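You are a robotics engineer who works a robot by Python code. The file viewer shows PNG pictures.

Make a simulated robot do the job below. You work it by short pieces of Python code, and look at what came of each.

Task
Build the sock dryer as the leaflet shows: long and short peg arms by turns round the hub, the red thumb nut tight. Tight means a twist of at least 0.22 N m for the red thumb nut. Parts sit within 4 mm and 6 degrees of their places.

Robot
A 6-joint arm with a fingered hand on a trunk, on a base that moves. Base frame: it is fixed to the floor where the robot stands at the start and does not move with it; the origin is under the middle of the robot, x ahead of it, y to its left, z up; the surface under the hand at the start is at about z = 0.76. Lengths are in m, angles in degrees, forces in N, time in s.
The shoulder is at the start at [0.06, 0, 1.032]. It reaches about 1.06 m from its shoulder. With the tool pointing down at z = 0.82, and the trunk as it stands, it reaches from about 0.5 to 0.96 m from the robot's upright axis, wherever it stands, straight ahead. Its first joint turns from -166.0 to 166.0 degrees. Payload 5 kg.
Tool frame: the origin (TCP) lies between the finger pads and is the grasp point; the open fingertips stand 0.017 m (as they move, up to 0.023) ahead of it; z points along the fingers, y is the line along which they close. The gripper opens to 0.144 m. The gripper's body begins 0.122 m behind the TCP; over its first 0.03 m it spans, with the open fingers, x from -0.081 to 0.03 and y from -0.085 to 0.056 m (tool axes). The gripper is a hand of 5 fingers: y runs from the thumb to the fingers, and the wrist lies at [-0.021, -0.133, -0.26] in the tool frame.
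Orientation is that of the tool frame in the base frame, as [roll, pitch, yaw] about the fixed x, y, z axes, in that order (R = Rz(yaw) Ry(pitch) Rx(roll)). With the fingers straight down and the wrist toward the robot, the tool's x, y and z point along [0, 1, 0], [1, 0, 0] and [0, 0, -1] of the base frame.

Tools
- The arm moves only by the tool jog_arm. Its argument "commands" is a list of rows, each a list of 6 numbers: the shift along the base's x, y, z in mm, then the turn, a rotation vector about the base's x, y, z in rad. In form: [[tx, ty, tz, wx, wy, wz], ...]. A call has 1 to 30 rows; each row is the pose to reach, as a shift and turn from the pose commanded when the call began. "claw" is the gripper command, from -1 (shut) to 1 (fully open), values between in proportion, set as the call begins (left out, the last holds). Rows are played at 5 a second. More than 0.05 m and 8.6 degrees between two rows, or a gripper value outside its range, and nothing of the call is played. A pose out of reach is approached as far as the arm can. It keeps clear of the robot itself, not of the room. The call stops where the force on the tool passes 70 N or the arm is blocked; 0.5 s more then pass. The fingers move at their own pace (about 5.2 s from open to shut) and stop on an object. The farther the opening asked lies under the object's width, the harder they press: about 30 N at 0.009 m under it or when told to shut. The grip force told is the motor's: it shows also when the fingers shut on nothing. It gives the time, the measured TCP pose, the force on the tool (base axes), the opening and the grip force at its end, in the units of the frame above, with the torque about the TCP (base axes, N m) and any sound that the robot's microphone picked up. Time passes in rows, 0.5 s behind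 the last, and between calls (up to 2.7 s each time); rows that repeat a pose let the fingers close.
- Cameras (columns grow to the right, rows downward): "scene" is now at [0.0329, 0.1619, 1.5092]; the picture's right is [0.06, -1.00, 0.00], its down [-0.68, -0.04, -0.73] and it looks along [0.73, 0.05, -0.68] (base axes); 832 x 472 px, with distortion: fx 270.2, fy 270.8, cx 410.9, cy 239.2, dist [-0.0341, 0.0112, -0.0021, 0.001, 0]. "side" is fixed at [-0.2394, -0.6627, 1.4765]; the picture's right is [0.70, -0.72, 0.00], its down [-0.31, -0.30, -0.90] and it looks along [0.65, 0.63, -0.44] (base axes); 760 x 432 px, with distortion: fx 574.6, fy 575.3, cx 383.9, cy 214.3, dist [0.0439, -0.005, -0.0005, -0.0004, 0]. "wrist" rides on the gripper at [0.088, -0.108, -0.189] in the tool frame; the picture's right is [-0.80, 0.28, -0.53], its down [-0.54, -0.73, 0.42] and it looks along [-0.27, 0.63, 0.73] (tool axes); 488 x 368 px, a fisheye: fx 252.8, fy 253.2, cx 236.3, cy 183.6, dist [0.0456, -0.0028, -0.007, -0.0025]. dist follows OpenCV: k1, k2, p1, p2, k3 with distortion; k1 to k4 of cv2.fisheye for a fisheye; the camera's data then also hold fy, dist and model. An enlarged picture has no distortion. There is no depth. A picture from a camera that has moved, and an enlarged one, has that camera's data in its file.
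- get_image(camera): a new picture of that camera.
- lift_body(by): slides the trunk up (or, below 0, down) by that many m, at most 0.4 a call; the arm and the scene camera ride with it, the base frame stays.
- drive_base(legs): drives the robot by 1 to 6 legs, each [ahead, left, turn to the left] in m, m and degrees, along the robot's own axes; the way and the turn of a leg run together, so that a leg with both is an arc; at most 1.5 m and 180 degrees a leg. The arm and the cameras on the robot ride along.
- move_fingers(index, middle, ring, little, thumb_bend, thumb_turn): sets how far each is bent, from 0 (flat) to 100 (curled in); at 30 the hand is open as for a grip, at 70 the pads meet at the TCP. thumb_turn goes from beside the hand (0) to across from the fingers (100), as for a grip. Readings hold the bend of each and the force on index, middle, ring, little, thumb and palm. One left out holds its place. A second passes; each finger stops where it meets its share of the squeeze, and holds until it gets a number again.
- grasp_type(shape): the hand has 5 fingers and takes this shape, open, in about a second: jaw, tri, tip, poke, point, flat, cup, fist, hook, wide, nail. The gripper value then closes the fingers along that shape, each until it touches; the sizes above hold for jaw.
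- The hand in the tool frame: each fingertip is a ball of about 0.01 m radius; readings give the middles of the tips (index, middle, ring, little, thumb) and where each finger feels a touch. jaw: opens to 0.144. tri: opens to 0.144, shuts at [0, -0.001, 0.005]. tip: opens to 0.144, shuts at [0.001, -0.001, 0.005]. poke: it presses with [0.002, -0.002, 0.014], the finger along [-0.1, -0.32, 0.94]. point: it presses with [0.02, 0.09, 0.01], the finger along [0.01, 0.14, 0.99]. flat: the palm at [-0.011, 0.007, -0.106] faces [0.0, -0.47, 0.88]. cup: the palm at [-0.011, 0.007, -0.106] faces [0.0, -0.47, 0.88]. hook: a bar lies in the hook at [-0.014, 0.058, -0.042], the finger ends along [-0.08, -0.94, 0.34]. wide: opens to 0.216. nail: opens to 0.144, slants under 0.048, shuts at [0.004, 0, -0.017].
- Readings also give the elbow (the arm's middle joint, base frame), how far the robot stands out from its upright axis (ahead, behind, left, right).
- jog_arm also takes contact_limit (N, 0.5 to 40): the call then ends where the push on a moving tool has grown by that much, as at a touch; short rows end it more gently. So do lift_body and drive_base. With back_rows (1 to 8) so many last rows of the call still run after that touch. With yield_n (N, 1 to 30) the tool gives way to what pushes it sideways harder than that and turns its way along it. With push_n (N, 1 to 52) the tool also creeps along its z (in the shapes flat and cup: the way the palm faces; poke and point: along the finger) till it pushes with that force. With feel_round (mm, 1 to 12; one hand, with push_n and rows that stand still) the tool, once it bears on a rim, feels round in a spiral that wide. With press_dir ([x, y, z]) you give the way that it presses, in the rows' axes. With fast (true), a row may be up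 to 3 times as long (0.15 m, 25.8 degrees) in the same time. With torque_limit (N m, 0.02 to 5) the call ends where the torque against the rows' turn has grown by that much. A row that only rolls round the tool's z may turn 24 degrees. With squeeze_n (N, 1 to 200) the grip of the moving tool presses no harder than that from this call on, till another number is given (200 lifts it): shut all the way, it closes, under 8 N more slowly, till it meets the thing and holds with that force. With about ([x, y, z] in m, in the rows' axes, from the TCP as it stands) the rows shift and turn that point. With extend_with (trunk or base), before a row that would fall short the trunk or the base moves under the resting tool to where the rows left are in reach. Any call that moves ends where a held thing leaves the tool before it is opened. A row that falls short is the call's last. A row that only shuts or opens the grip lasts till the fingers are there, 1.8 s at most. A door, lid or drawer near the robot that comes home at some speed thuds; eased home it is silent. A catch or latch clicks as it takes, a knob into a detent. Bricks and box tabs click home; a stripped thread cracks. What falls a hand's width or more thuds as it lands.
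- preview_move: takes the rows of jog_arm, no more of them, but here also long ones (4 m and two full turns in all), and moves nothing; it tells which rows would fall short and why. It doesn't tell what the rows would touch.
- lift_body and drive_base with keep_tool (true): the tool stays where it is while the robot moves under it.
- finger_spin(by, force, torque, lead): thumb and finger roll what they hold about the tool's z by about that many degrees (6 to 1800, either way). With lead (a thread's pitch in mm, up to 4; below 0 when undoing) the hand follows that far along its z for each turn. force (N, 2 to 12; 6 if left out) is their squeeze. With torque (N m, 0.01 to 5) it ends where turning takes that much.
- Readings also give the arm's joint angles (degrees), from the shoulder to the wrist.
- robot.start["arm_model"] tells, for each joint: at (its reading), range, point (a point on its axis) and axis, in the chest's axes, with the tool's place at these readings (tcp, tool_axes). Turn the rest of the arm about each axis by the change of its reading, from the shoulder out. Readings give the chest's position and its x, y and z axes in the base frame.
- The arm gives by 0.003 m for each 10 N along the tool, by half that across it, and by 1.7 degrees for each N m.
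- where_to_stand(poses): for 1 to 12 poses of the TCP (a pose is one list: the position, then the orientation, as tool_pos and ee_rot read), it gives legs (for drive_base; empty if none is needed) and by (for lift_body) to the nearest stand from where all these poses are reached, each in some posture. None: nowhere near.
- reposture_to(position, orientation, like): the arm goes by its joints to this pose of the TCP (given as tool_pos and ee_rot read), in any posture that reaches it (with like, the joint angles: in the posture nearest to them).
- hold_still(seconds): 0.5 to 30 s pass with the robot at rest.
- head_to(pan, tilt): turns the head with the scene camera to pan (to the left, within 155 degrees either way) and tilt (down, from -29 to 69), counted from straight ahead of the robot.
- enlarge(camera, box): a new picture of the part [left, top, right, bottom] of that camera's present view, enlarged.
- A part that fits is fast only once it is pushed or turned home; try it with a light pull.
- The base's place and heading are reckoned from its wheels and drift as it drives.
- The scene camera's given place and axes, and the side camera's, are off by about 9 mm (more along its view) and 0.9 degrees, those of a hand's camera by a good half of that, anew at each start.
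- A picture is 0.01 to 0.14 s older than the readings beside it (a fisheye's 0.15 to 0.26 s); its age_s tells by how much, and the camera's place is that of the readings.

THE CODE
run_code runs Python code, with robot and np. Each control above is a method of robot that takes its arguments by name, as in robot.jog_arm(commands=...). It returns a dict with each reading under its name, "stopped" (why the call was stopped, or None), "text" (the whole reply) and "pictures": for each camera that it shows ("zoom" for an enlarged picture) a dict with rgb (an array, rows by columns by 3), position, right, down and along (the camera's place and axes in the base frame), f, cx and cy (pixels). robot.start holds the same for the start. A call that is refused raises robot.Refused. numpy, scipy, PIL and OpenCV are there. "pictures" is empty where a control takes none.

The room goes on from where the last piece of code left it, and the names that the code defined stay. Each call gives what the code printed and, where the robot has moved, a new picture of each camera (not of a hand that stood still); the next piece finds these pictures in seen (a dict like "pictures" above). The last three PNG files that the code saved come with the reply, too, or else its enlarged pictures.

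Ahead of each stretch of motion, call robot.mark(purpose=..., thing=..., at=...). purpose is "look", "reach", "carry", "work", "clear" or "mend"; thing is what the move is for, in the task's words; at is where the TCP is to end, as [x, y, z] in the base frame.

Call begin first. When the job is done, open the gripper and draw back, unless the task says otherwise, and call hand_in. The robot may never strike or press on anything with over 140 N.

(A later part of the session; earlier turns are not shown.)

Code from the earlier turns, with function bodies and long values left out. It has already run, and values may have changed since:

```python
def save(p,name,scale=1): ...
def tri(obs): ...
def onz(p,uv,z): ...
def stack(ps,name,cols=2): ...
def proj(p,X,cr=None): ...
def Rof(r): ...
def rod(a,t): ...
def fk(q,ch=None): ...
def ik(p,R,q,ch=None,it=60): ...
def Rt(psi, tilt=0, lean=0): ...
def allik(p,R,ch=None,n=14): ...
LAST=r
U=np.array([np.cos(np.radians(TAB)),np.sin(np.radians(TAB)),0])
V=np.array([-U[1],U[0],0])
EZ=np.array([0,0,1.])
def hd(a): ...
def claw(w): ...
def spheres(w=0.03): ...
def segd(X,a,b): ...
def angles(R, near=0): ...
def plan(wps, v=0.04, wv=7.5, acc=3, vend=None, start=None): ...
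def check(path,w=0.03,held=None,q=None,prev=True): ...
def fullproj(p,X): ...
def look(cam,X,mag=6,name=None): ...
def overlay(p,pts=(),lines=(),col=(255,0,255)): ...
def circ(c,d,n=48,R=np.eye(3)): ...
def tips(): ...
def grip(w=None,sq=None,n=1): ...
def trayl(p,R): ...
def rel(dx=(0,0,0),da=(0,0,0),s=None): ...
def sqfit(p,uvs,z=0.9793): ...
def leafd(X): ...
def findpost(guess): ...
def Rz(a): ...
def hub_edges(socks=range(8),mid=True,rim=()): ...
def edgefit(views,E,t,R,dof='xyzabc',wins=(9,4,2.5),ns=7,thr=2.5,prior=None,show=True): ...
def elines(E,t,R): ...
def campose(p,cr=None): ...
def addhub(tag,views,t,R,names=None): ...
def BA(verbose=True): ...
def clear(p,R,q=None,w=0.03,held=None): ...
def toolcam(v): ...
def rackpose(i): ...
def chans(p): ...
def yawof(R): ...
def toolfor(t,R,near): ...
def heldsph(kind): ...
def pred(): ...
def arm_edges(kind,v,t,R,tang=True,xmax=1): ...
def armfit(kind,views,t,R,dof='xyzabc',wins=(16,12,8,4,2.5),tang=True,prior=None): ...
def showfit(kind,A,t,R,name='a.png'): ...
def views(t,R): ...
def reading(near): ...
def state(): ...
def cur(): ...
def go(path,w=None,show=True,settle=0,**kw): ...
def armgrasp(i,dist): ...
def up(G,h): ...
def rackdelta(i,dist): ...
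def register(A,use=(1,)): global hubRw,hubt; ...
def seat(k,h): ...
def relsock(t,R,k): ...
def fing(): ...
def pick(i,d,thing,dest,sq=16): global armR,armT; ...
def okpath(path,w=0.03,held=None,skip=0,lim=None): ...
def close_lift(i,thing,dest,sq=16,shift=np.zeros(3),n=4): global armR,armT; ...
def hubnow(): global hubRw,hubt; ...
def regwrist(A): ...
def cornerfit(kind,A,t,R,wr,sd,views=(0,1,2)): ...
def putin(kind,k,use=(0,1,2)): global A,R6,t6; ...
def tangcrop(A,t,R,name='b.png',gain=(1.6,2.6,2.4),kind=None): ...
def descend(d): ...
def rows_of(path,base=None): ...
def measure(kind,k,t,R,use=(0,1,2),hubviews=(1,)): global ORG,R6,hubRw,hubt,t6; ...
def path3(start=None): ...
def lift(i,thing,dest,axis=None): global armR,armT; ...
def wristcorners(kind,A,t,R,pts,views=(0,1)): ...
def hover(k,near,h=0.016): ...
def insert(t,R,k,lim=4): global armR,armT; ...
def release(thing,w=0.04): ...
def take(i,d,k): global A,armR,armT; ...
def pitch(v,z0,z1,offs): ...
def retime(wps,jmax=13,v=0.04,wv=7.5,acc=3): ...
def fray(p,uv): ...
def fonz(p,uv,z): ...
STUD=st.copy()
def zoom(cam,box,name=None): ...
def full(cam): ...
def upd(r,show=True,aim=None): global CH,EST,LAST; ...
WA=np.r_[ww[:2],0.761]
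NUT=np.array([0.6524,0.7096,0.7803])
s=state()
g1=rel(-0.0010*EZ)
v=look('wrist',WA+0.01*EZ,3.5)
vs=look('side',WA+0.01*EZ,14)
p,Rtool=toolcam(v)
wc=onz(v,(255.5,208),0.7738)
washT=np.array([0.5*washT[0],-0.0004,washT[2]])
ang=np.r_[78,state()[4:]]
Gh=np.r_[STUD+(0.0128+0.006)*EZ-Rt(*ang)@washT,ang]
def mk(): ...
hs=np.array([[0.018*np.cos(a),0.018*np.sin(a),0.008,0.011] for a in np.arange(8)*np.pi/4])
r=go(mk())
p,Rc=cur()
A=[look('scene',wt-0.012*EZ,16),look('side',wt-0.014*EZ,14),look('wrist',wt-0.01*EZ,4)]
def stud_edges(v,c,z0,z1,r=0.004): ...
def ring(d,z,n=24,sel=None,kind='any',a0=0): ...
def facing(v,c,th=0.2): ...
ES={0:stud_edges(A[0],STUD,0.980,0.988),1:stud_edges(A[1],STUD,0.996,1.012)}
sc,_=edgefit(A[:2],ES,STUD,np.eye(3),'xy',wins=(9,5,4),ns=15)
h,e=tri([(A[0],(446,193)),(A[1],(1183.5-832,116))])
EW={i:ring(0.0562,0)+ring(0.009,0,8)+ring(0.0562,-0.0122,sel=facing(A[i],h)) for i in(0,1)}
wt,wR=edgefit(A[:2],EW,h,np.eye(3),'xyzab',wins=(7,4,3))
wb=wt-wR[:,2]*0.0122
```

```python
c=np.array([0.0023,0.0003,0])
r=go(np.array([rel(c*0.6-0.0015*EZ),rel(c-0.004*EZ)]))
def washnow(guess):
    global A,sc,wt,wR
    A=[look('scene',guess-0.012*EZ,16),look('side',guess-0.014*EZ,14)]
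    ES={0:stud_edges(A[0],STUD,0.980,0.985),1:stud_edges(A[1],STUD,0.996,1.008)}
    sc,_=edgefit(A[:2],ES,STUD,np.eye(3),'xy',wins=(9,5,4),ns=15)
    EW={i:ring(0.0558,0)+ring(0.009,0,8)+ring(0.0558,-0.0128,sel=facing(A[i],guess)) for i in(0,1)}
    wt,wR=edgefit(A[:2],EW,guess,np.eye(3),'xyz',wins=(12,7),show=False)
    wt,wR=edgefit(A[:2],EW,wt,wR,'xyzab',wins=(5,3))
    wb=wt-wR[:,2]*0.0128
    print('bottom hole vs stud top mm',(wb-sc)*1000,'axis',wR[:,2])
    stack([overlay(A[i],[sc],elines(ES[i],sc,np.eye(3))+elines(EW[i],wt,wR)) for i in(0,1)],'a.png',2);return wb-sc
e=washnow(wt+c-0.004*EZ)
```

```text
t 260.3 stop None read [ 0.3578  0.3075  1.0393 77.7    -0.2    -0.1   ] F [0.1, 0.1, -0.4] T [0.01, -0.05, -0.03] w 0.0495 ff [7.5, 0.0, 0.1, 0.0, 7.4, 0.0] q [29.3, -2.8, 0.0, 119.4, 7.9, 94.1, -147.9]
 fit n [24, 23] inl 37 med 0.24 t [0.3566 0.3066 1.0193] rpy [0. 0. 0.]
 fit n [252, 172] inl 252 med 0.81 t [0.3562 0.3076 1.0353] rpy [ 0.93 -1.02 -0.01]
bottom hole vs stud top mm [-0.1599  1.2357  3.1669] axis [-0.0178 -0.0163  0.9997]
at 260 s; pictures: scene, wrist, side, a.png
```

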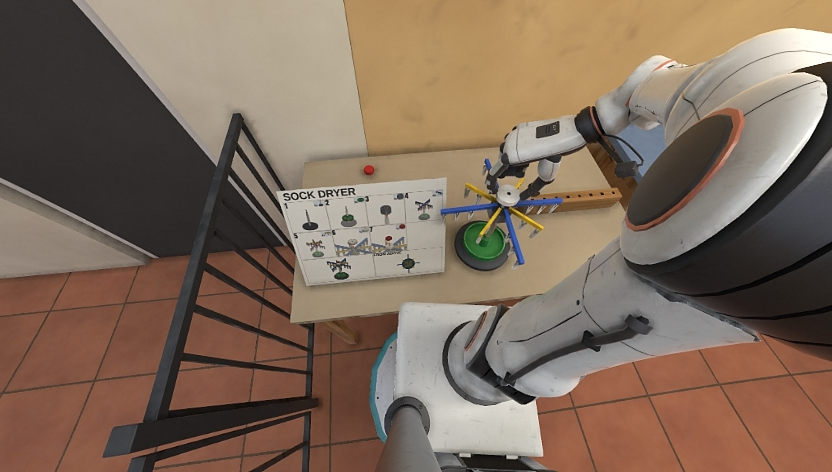

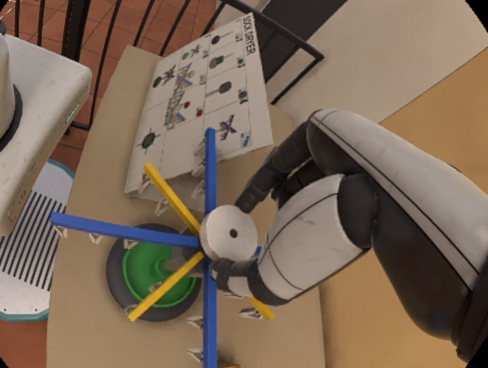

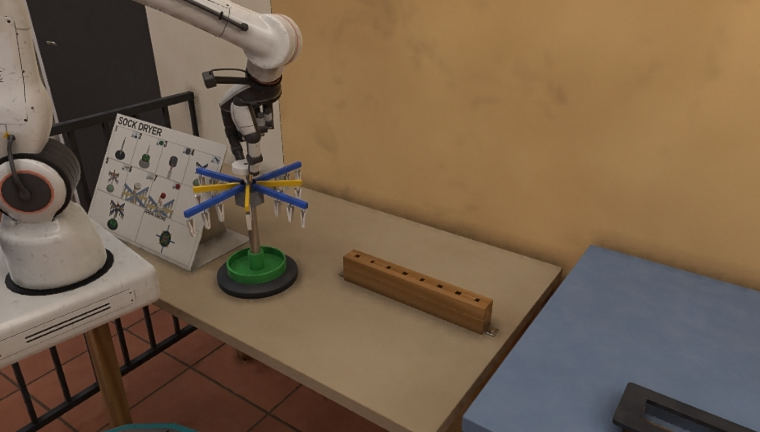

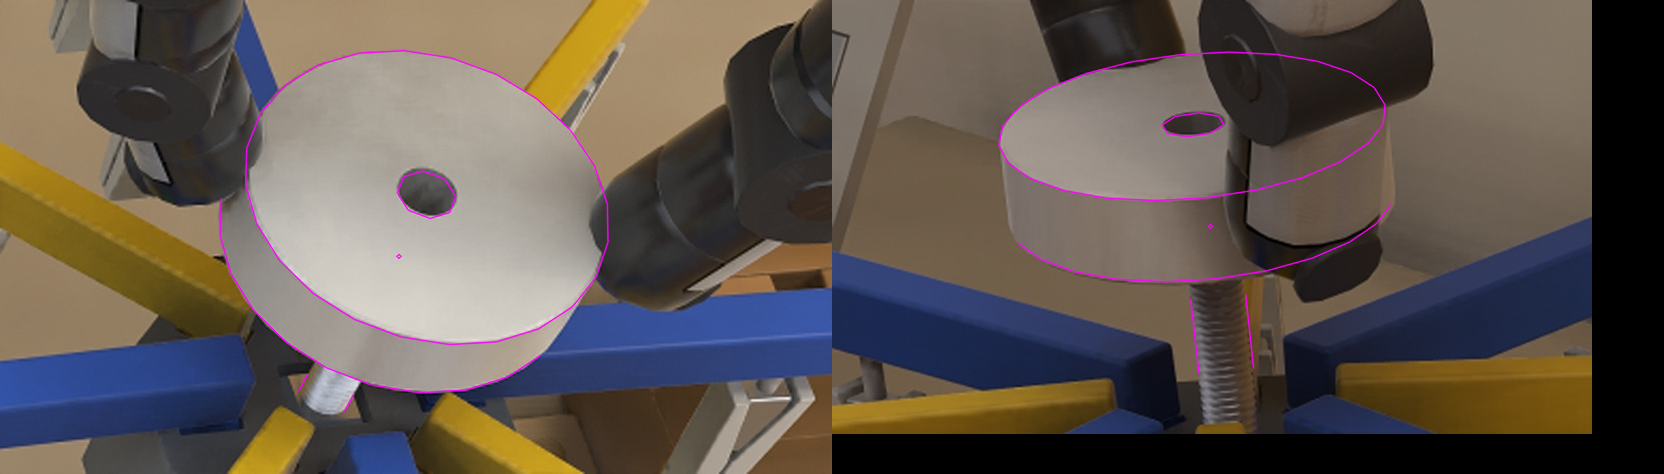

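```python
c=np.array([0.0002,-0.0008,0]);z_before=state()[2];wt0=wt.copy()
r=go(np.array([rel(c-z*EZ) for z in(0.001,0.003,0.005,0.008,0.012,0.0165,0.021,0.0245,0.0268,0.028)]),contact_limit=4);fing();print(r.get('touch'))
guess=wt0+c+EZ*(state()[2]-z_before)
A=[look('scene',guess-0.012*EZ,14),look('side',guess-0.01*EZ,12),look('wrist',guess,4)]
stack([overlay(x,[sc],[circ(guess,0.056)]) for x in A],'a.png',2);print(guess)
```

```text
t 262.8 stop None read [ 0.3581  0.306   1.0116 77.7    -0.3    -0.1   ] F [-0.9, -0.6, 4.2] T [-0.03, 0.01, 0.01] w 0.0498 ff [8.2, 0.1, 0.0, 0.0, 8.4, 0.0] q [29.4, -1.0, 0.0, 121.5, 10.2, 89.8, -148.7]
  tips [-0.0005, 0.0353, 0.0052] [0.0005, -0.0365, 0.0034] mid [-0.0117, -0.0034, -0.0835] bend [56.0, 100.0, 100.0, 100.0, 56.0, 100.0] gf 8.2
[[-0.0013, 0.0274, 0.0047], None, None, None, [0.0002, -0.0267, 0.0037]]
[0.3564 0.3068 1.0076]
at 263 s; pictures: scene, wrist, side, a.png
```

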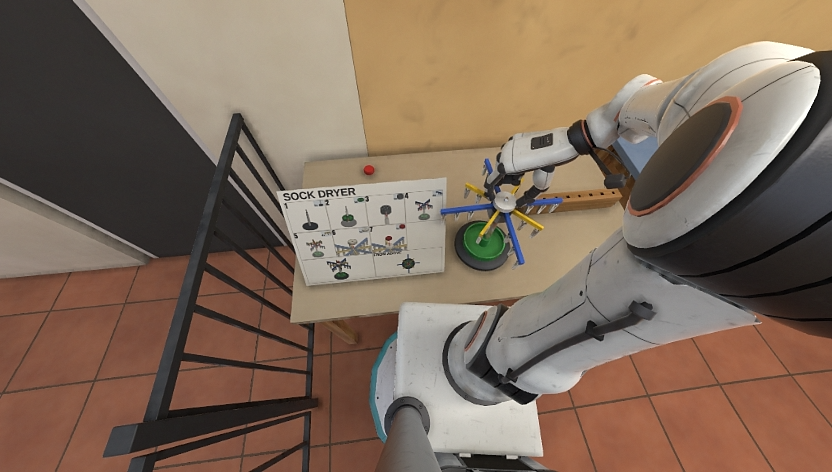

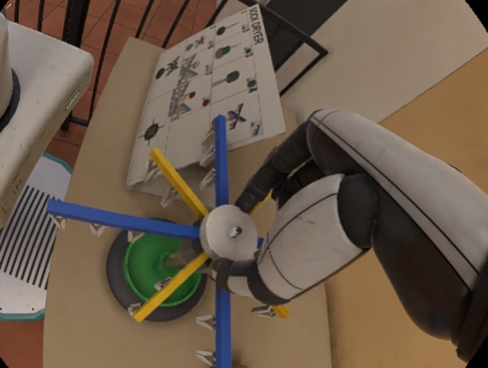

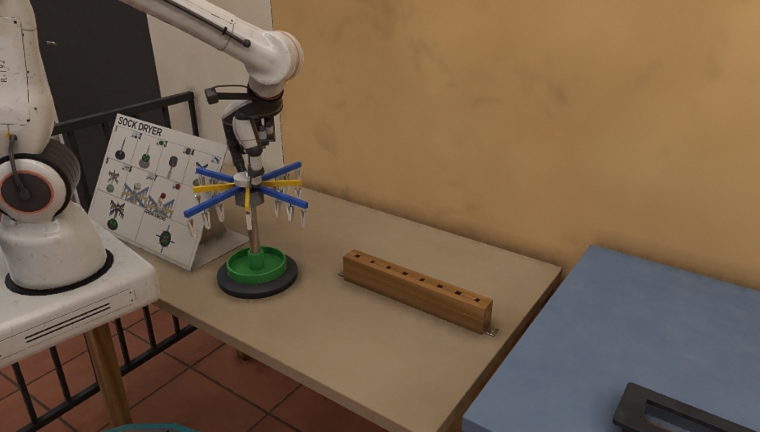

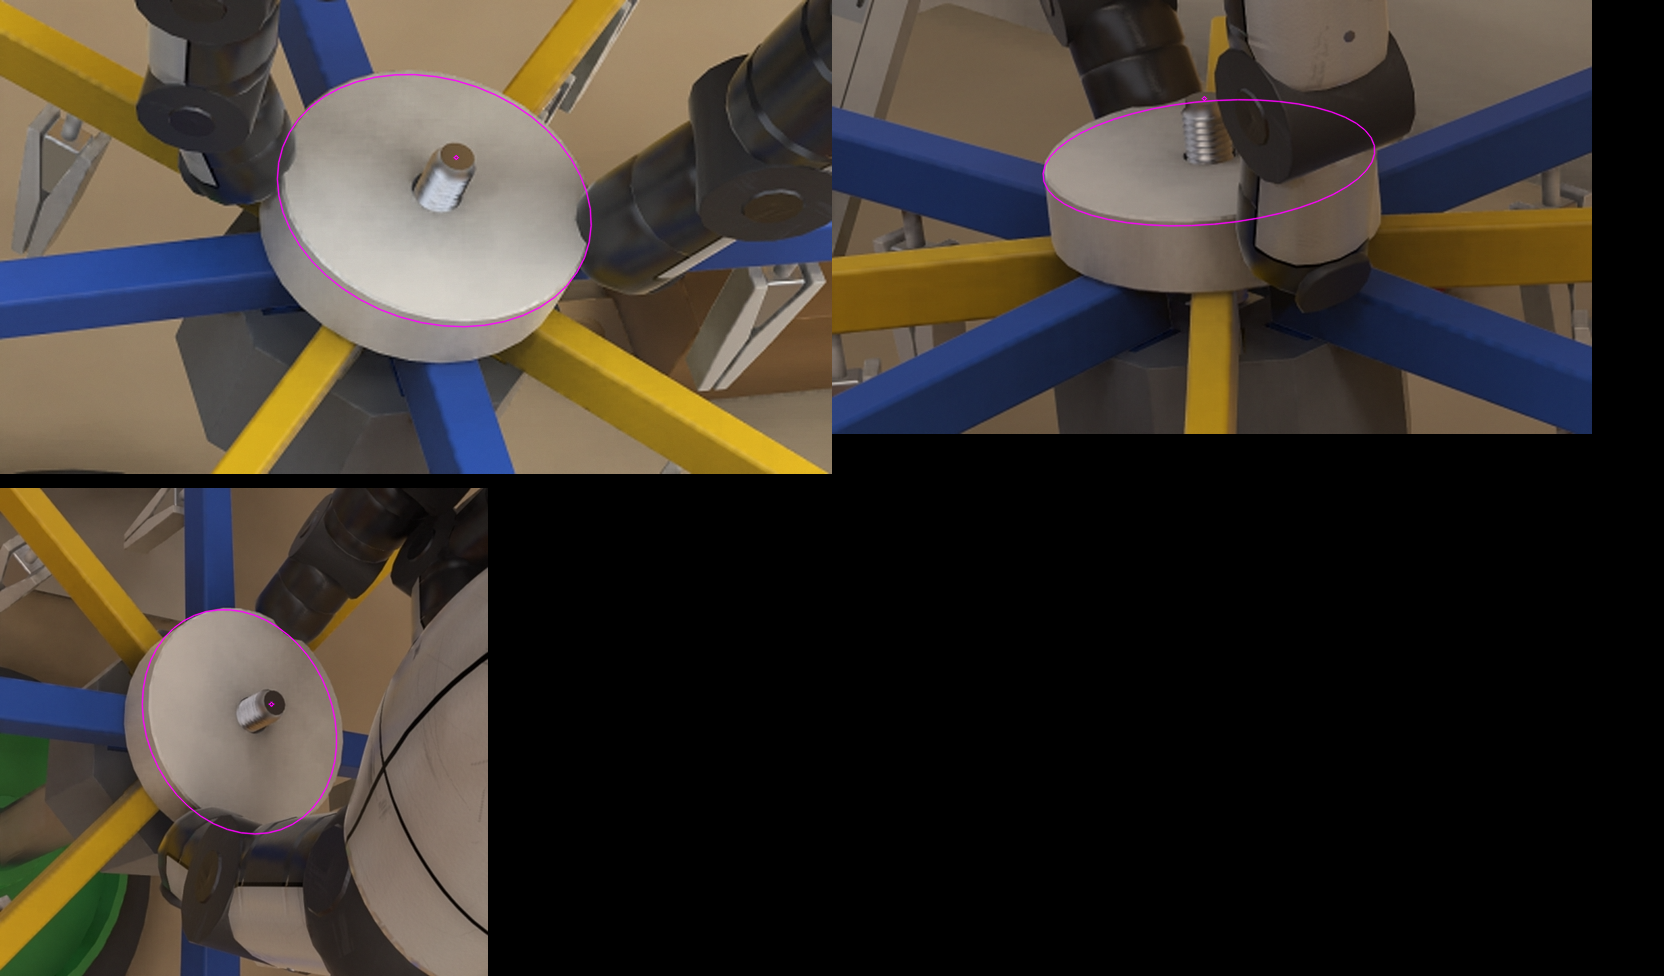

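```python
WASHTCP=state();STUD=sc.copy()
vn=look('scene',NUT-0.006*EZ,26)
pts=[NUT-0.0045*EZ+0.0205*hd(a) for a in range(90,300,10)]
save(overlay(vn,pts[::3],[circ(NUT,0.035)]),'a.png',2)
print([ (a,proj(vn,NUT-0.0045*EZ+0.0205*hd(a)).round()*2) for a in range(90,300,30)])
```

```text
[(90, array([662., 448.])), (120, array([674., 514.])), (150, array([728., 564.])), (180, array([810., 584.])), (210, array([898., 570.])), (240, array([966., 526.])), (270, array([998., 462.]))]
at 263 s; pictures: a.png
```

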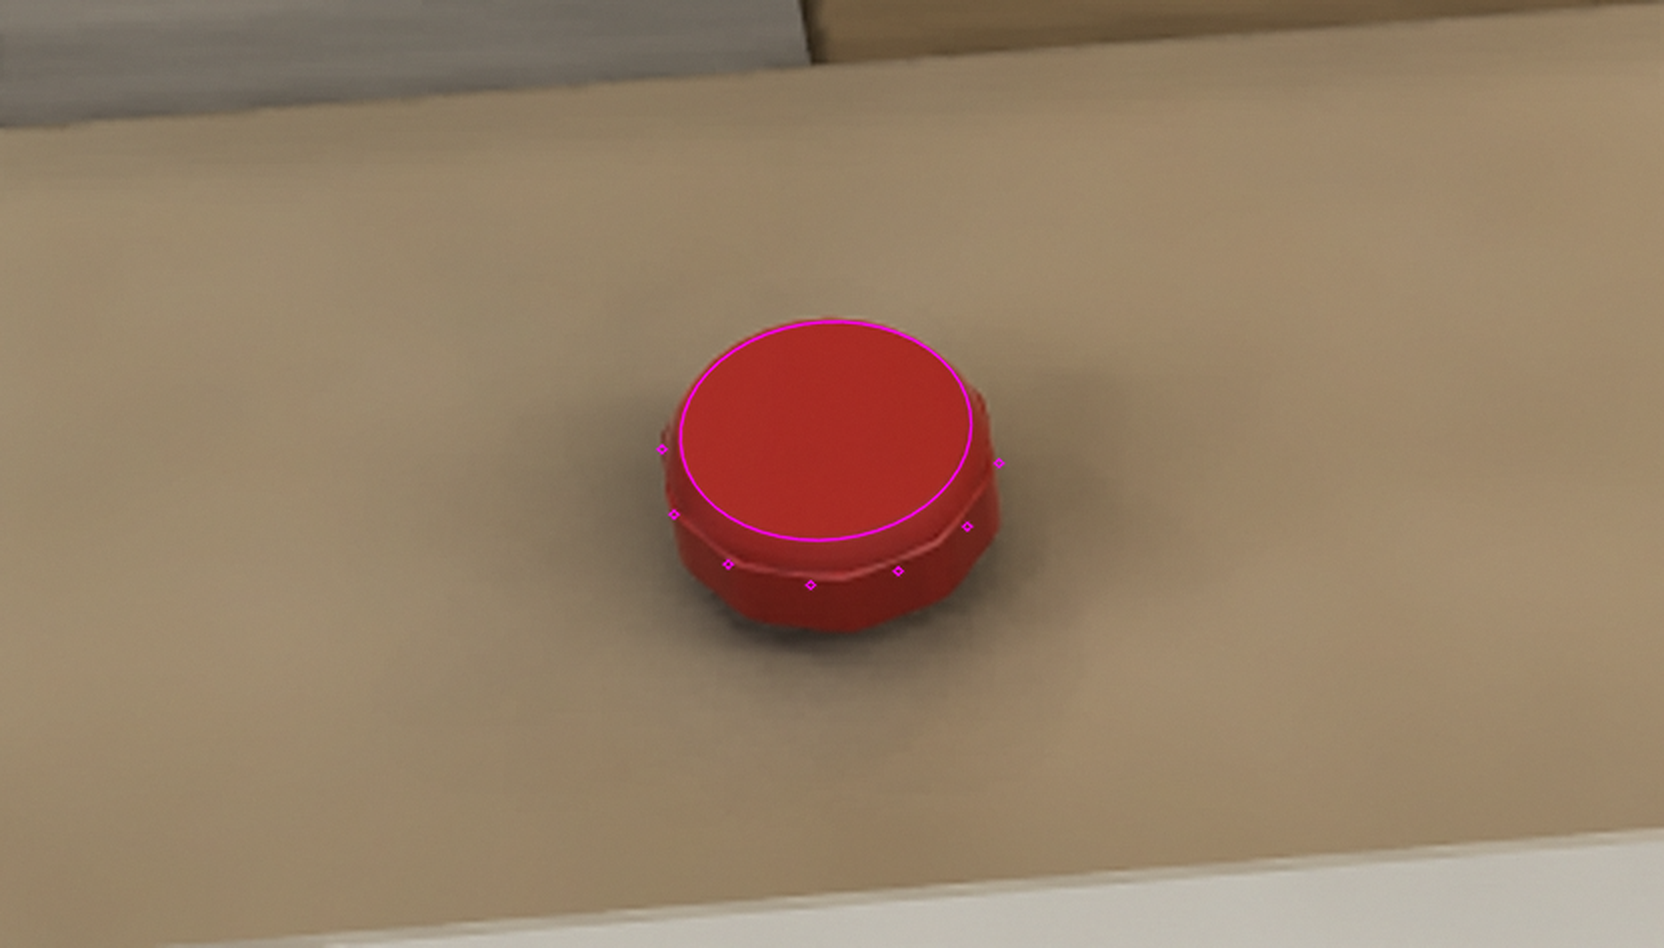

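```python
ang=[100,-0.5,0]
PINCH=np.array([0.0,-0.0006,0.0045])
Gn=np.r_[np.r_[NUT[:2],0.7735]-Rt(*ang)@PINCH,ang];print(Gn)
def off(G,h,u): g=up(G,h);g[:3]-=U*u;return g
def mk(): return retime([rel(0.045*EZ),np.r_[0.45,0.42,1.078,85,0,0],np.r_[0.56,0.60,1.03,96,0,0],off(Gn,0.13,0.022),off(Gn,0.028,0.002)],v=0.036,acc=4)
okpath(mk(),0.056,skip=2,lim=-6)
print(robot.preview_move(commands=rows_of(np.vstack([mk()[::2],Gn])))['text'])
S_=spheres(0.056);X=Gn[:3]+S_[:,:3]@Rt(*ang).T;print(((0.865-X@U-S_[:,3])*1000).round())
q=allik(Gn[:3],Rt(*ang))[0];print(q,((0.865-fk(q)[2]@U)*1000).round())
```

```text
[  0.6523   0.7102   0.778  100.      -0.5      0.    ]
rows 23 {'post': (33, 2), 'leaf': (46, 5), 'table': (29, 22), 'wall': (-1, 22), 'arms': (54, 2), 'hub': (64, 2)} jump 4.9 [ -17.   65.    0.   49.   19.   78. -123.] every row is in reach
every row is in reach
fingertips at the last pose, as now bent (base frame): [[0.647, 0.746, 0.772], [0.664, 0.71, 0.86], [0.688, 0.711, 0.871], [0.704, 0.712, 0.878], [0.659, 0.676, 0.773]]
[ 95.  96.  96.  94.  92.  89.  87.  82.  75.  52.  30.  75.  52.  30.  23.  58.  23.  73.  39.  34.  30. 167.]
[ -16.8465   68.5631    0.       47.6457   19.5948   76.6791 -123.3401] [807. 807. 467. 333.  84.  84.]
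at 263 s; pictures: scene, wrist, side
```

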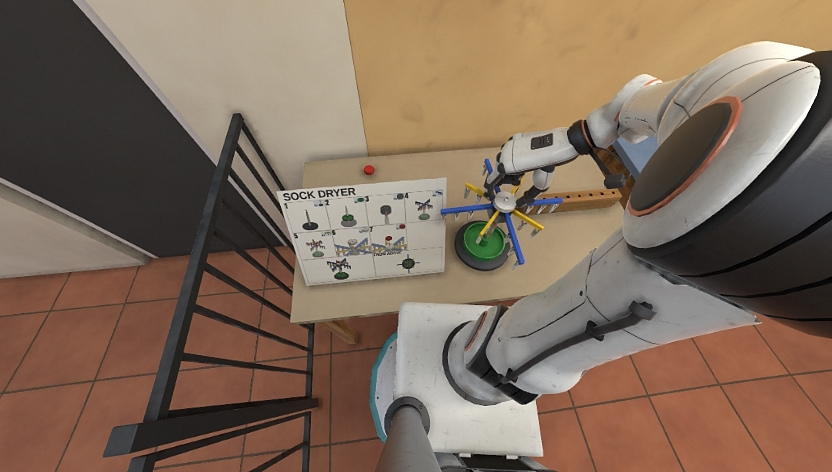

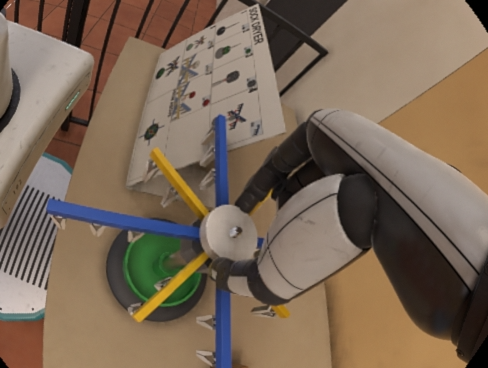

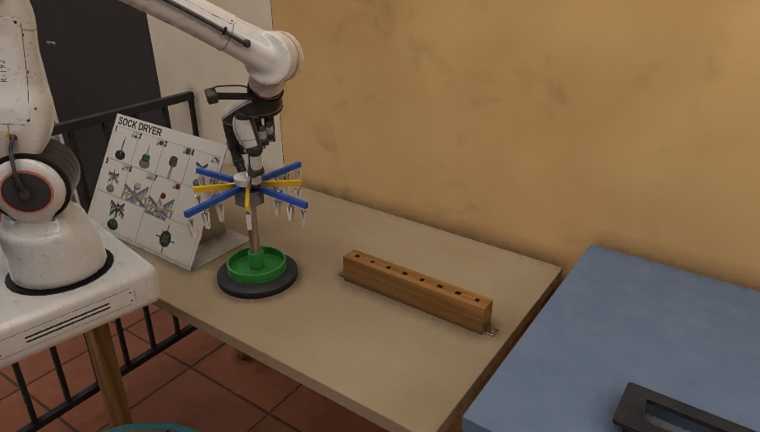

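```python
robot.mark(purpose='clear',thing='white washer',at=rel(0.045*EZ)[:3].round(4).tolist())
r=go(np.array([state(),state(),rel(0.0005*EZ)]),w=0.066);fing()
assert max(r['finger forces'])<1.5
robot.mark(purpose='reach',thing='red thumb nut',at=Gn[:3].round(4).tolist())
r=go(mk(),settle=1);fing()
v=look('wrist',NUT,4);vs=look('scene',NUT+0.01*EZ,14);vw=look('scene',NUT+0.15*EZ-0.06*V,4)
p,Rtool=toolcam(v);tp=p+np.array(LAST['fingertips'])@Rtool.T;tp2=cur()[0]+np.array(LAST['fingertips'])@cur()[1].T
stack([overlay(v,[tp[0],tp[4]],[circ(NUT,0.035)]),overlay(vs,[tp2[0],tp2[4]],[circ(NUT,0.035)]),vw,look('side',STUD-0.02*EZ,6)],'a.png',2)
print(p,state())
```

```text
t 264.7 stop None read [ 0.3588  0.3065  1.0103 77.7    -0.3    -0.1   ] F [-0.7, 0.2, -0.1] T [-0.01, 0.0, 0.01] w 0.0645 ff [0.0, 0.1, 0.0, 0.1, 0.0, 0.1] q [29.4, -0.8, 0.0, 121.4, 10.2, 89.8, -148.8]
  tips [0.0007, 0.0433, 0.0064] [-0.0008, -0.0444, 0.0042] mid [-0.0123, -0.0051, -0.0672] bend [51.0, 93.0, 95.0, 96.0, 53.0, 100.0] gf 0.1
t 270.3 stop None read [  0.651    0.7107   0.8053 100.2      0.       0.1   ] F [0.5, -0.8, 0.0] T [0.02, -0.02, -0.03] w 0.0648 ff [0.0, 0.1, 0.0, 0.0, 0.0, 0.0] q [-17.0, 65.5, 0.0, 49.1, 18.3, 78.6, -123.0]
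  tips [0.0007, 0.0433, 0.0064] [-0.0008, -0.0444, 0.0042] mid [-0.0123, -0.0051, -0.0672] bend [51.0, 93.0, 95.0, 96.0, 53.0, 100.0] gf 0.1
[0.6524 0.7116 0.8043] [  0.6505   0.7101   0.8058 100.06    -0.35     0.03  ]
at 270 s; pictures: scene, wrist, side, a.png
```

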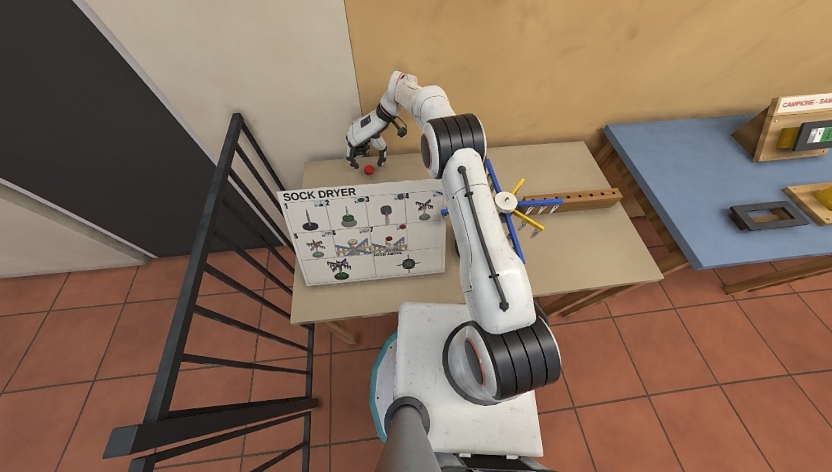

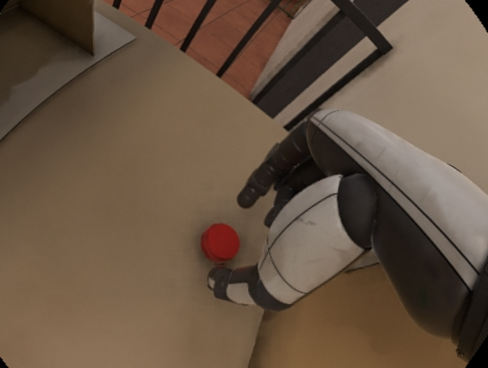

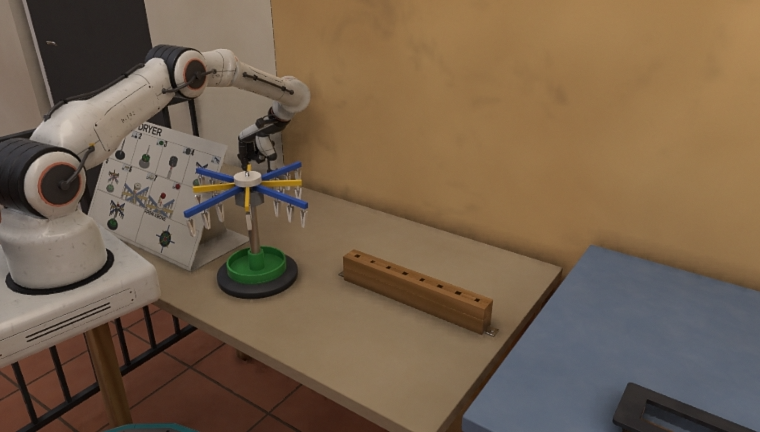

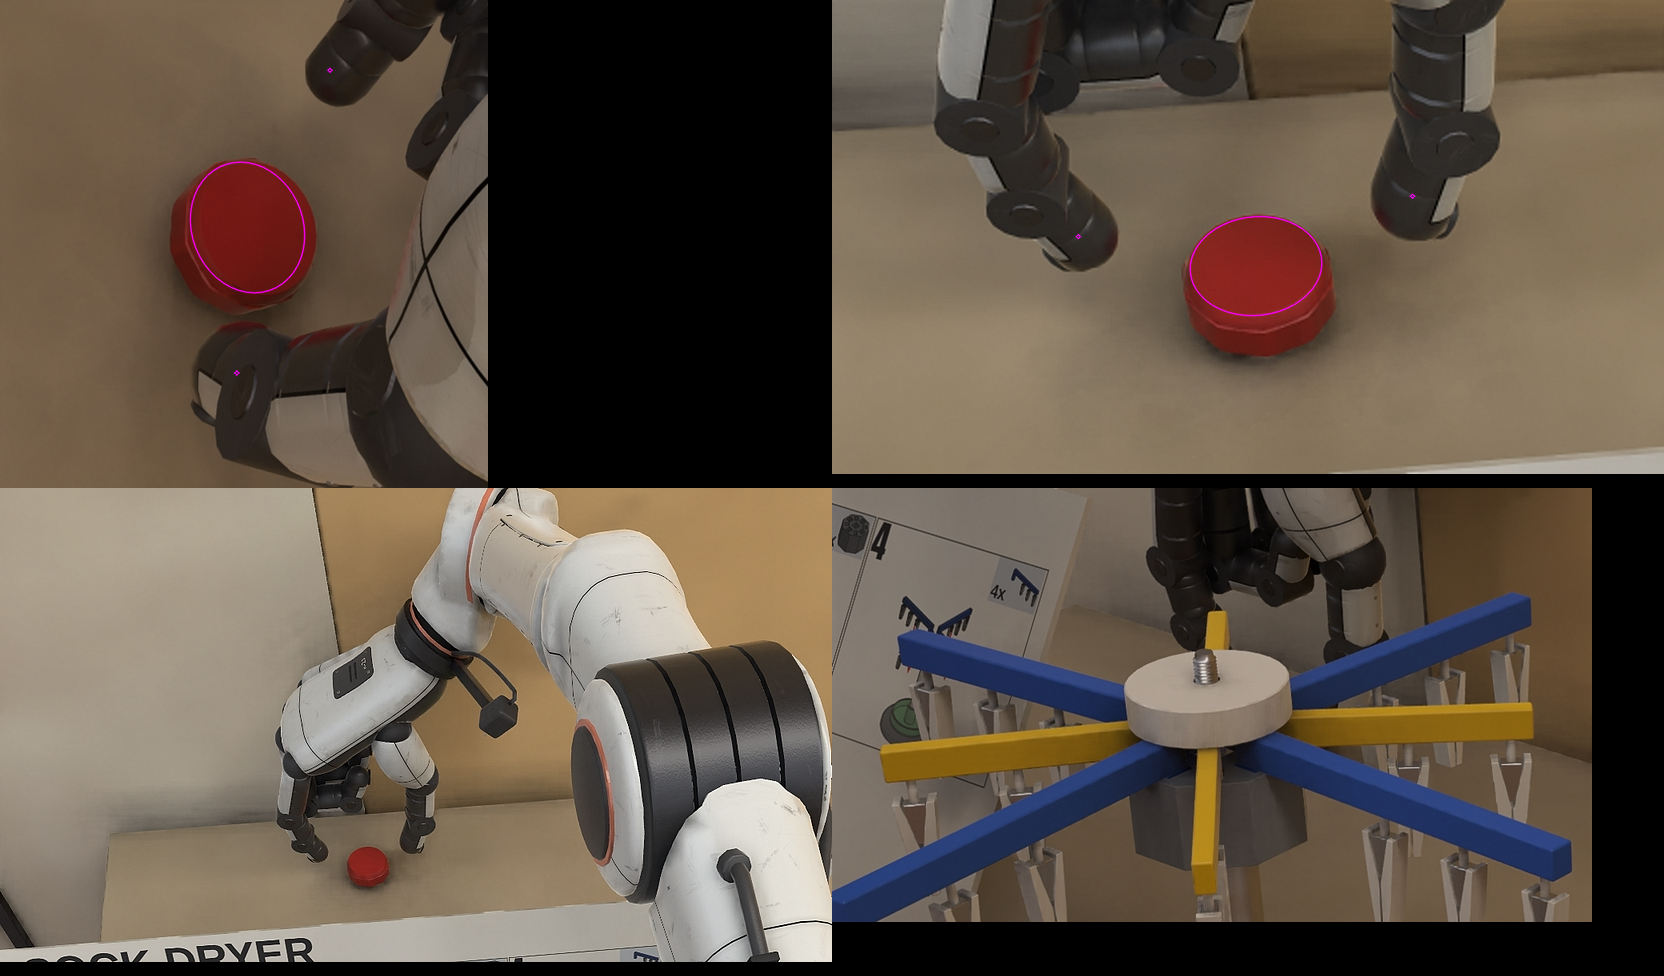

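```python
nc=onz(v,(252.5,225),0.7803);d=(nc-(p+Rtool@PINCH))*[1,1,0];d0=(Gn-state())[:3]*[1,1,0];print('delta mm',d*1000,d0*1000)
d=0.6*d+0.4*d0;dz=0.7787-state()[2]
r=go(np.array([rel(d*min(1,2*f)+EZ*dz*f) for f in(0.1,0.28,0.46,0.64,0.8,0.92,1)]),w=0.05,contact_limit=3);fing();print(r.get('touch'))
v=look('wrist',NUT,4);vs=look('scene',NUT,16)
p,Rtool=toolcam(v);tp=p+np.array(LAST['fingertips'])@Rtool.T;tp2=cur()[0]+np.array(LAST['fingertips'])@cur()[1].T
stack([overlay(v,[tp[0],tp[4]],[circ(NUT,0.035)]),overlay(vs,[tp2[0],tp2[4],NUT-0.006*EZ],[circ(NUT,0.035)])],'a.png',2)
```

```text
delta mm [ 0.7129 -0.6604 -0.    ] [ 1.7579  0.0763 -0.    ]
t 272.1 stop None read [  0.6521   0.711    0.7777 100.2      0.1      0.1   ] F [-0.6, -0.5, 0.1] T [-0.04, -0.01, 0.01] w 0.0504 ff [0.0, 0.0, 0.1, 0.0, 0.0, 0.0] q [-16.9, 68.2, 0.0, 48.1, 19.3, 77.1, -123.6]
  tips [0.0, 0.0346, 0.0055] [0.0, -0.0377, 0.0049] mid [-0.0123, -0.0051, -0.0672] bend [56.0, 93.0, 95.0, 96.0, 56.0, 100.0] gf 0.2
None
at 272 s; pictures: scene, wrist, side, a.png
```

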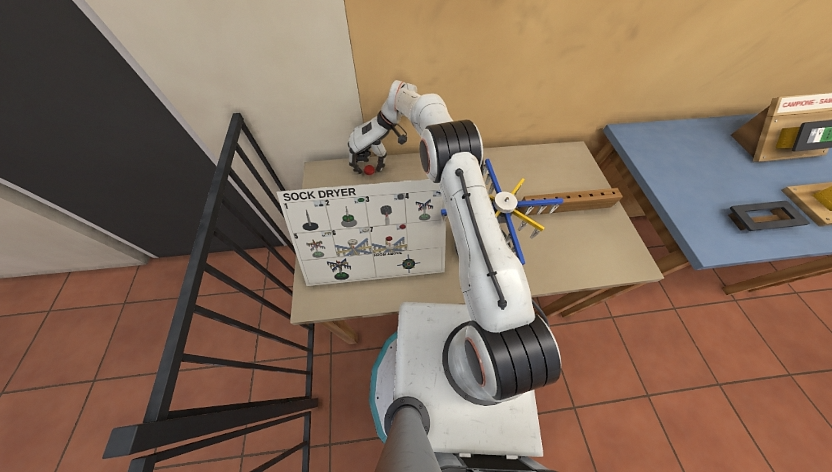

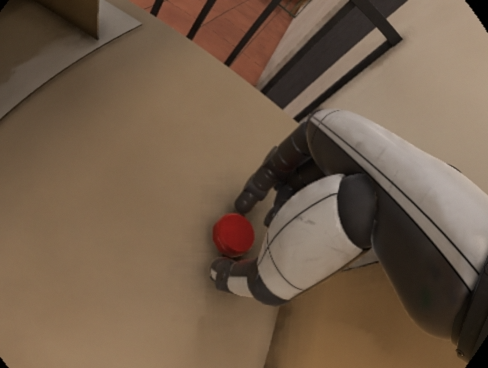

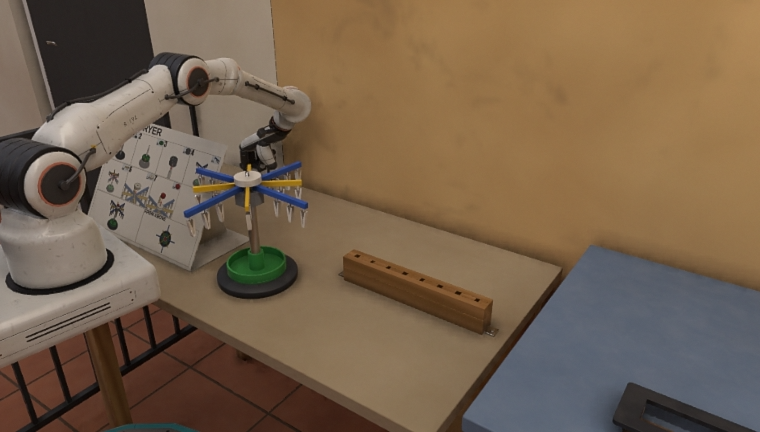

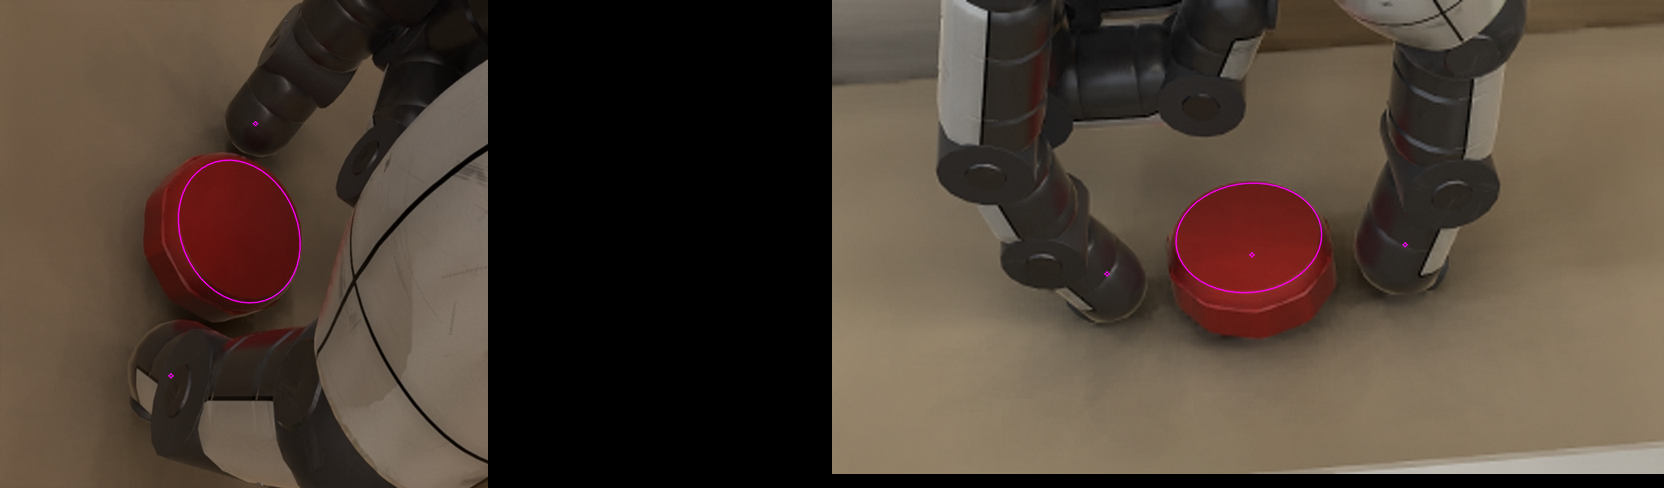

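```python
r=go(np.array([state()]*5),w=0,squeeze_n=9);fing();print(r.get('touch'))
v=look('wrist',NUT,4);vs=look('scene',NUT,16);stack([v,vs],'b.png',2)
assert min(r['finger forces'][0],r['finger forces'][4])>2 and r['grip_width']>0.028
p,Rc=cur();ft=np.array(LAST['fingertips']);nutT=np.r_[0,(ft[0,1]+ft[4,1])/2,p[2]-0.7803];print('nut top in tool',nutT)
ang=np.r_[85,state()[4:]]
Gh=np.r_[STUD+(0.0193+0.006)*EZ-Rt(*ang)@nutT+[0.0015,0,0],ang];print(Gh)
robot.mark(purpose='carry',thing='red thumb nut',at=up(Gh,-0.008)[:3].round(4).tolist())
S0_=state()
def mk():
    return retime([off(S0_,0.13,0.022),np.r_[0.56,0.60,1.035,96,ang[1:]],np.r_[0.45,0.42,1.08,89,ang[1:]],up(Gh,0.02),Gh],v=0.034,acc=4)
hs=np.array([[0.01*np.cos(a),0.01*np.sin(a),0.007,0.011] for a in np.arange(4)*np.pi/2])
okpath(mk(),0.04,hs,skip=4,lim=3)
r=go(np.array([rel(EZ*z) for z in(0.003,0.01,0.018,0.026)]));fing();print(r.get('touch'))
assert min(r['finger forces'][0],r['finger forces'][4])>3 and r['grip_width']>0.028
r=go(mk(),settle=1);fing();print(LAST.get('touch'))
p,Rc=cur();nt=p+Rc@nutT
A=[look('scene',nt-0.014*EZ,16),look('side',nt-0.016*EZ,14),look('wrist',nt-0.01*EZ,4)]
stack([overlay(x,[STUD],[circ(nt,0.035),circ(np.r_[STUD[:2],1.008],0.056)]) for x in A],'a.png',2)
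```

```text
t 274.4 stop None read [  0.6522   0.7112   0.7781 100.2      0.1      0.1   ] F [0.14, -0.2, -0.09] T [-0.01, -0.02, 0.0] w 0.0352 ff [8.2, 0.0, 0.0, 0.0, 8.1, 0.0] q [-17.0, 68.1, 0.0, 48.1, 19.3, 77.1, -123.6]
  tips [0.0, 0.0262, 0.0047] [0.0001, -0.0294, 0.0043] mid [-0.0113, -0.0043, -0.0833] bend [61.0, 100.0, 100.0, 100.0, 60.0, 100.0] gf 9.0
[[-0.0004, 0.0188, 0.0045], None, None, None, [0.0013, -0.0204, 0.0038]]
nut top in tool [ 0.     -0.0016 -0.002 ]
[ 0.3582  0.3082  1.0426 85.     -0.1205  0.0657]
rows 24 {'post': (3, 23), 'leaf': (49, 17), 'table': (115, 4), 'wall': (14, 4), 'arms': (34, 23), 'hub': (44, 23)} jump 4.8 [  28.   -1.    0.  117.    4.   99. -153.] every row is in reach
t 275.7 stop None read [  0.6514   0.7097   0.8047 100.2      0.       0.1   ] F [-0.2, -0.4, -0.8] T [0.0, 0.01, 0.01] w 0.0338 ff [8.1, 0.1, 0.0, 0.0, 8.1, 0.0] q [-16.9, 65.6, 0.0, 49.1, 18.3, 78.6, -123.0]
  tips [0.0002, 0.0262, 0.0059] [0.0001, -0.0294, 0.0043] mid [-0.012, -0.0032, -0.0843] bend [60.0, 100.0, 100.0, 100.0, 60.0, 100.0] gf 8.8
[[-0.0003, 0.0187, 0.0057], None, None, None, [0.0015, -0.0201, 0.0037]]
t 281.5 stop None read [ 0.3602  0.3092  1.042  84.8    -0.4    -0.3   ] F [0.6, 0.3, -0.7] T [-0.01, 0.02, 0.0] w 0.0338 ff [7.9, 0.0, 0.0, 0.0, 7.9, 0.0] q [28.2, -1.1, 0.0, 116.7, 4.0, 98.8, -153.9]
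  tips [0.0002, 0.0262, 0.0059] [0.0001, -0.0294, 0.0043] mid [-0.012, -0.0032, -0.0843] bend [60.0, 100.0, 100.0, 100.0, 60.0, 100.0] gf 8.9
[[-0.0009, 0.0195, 0.0053], None, None, None, [0.0011, -0.02, 0.0034]]
at 281 s; pictures: scene, wrist, side, b.png, a.png
```

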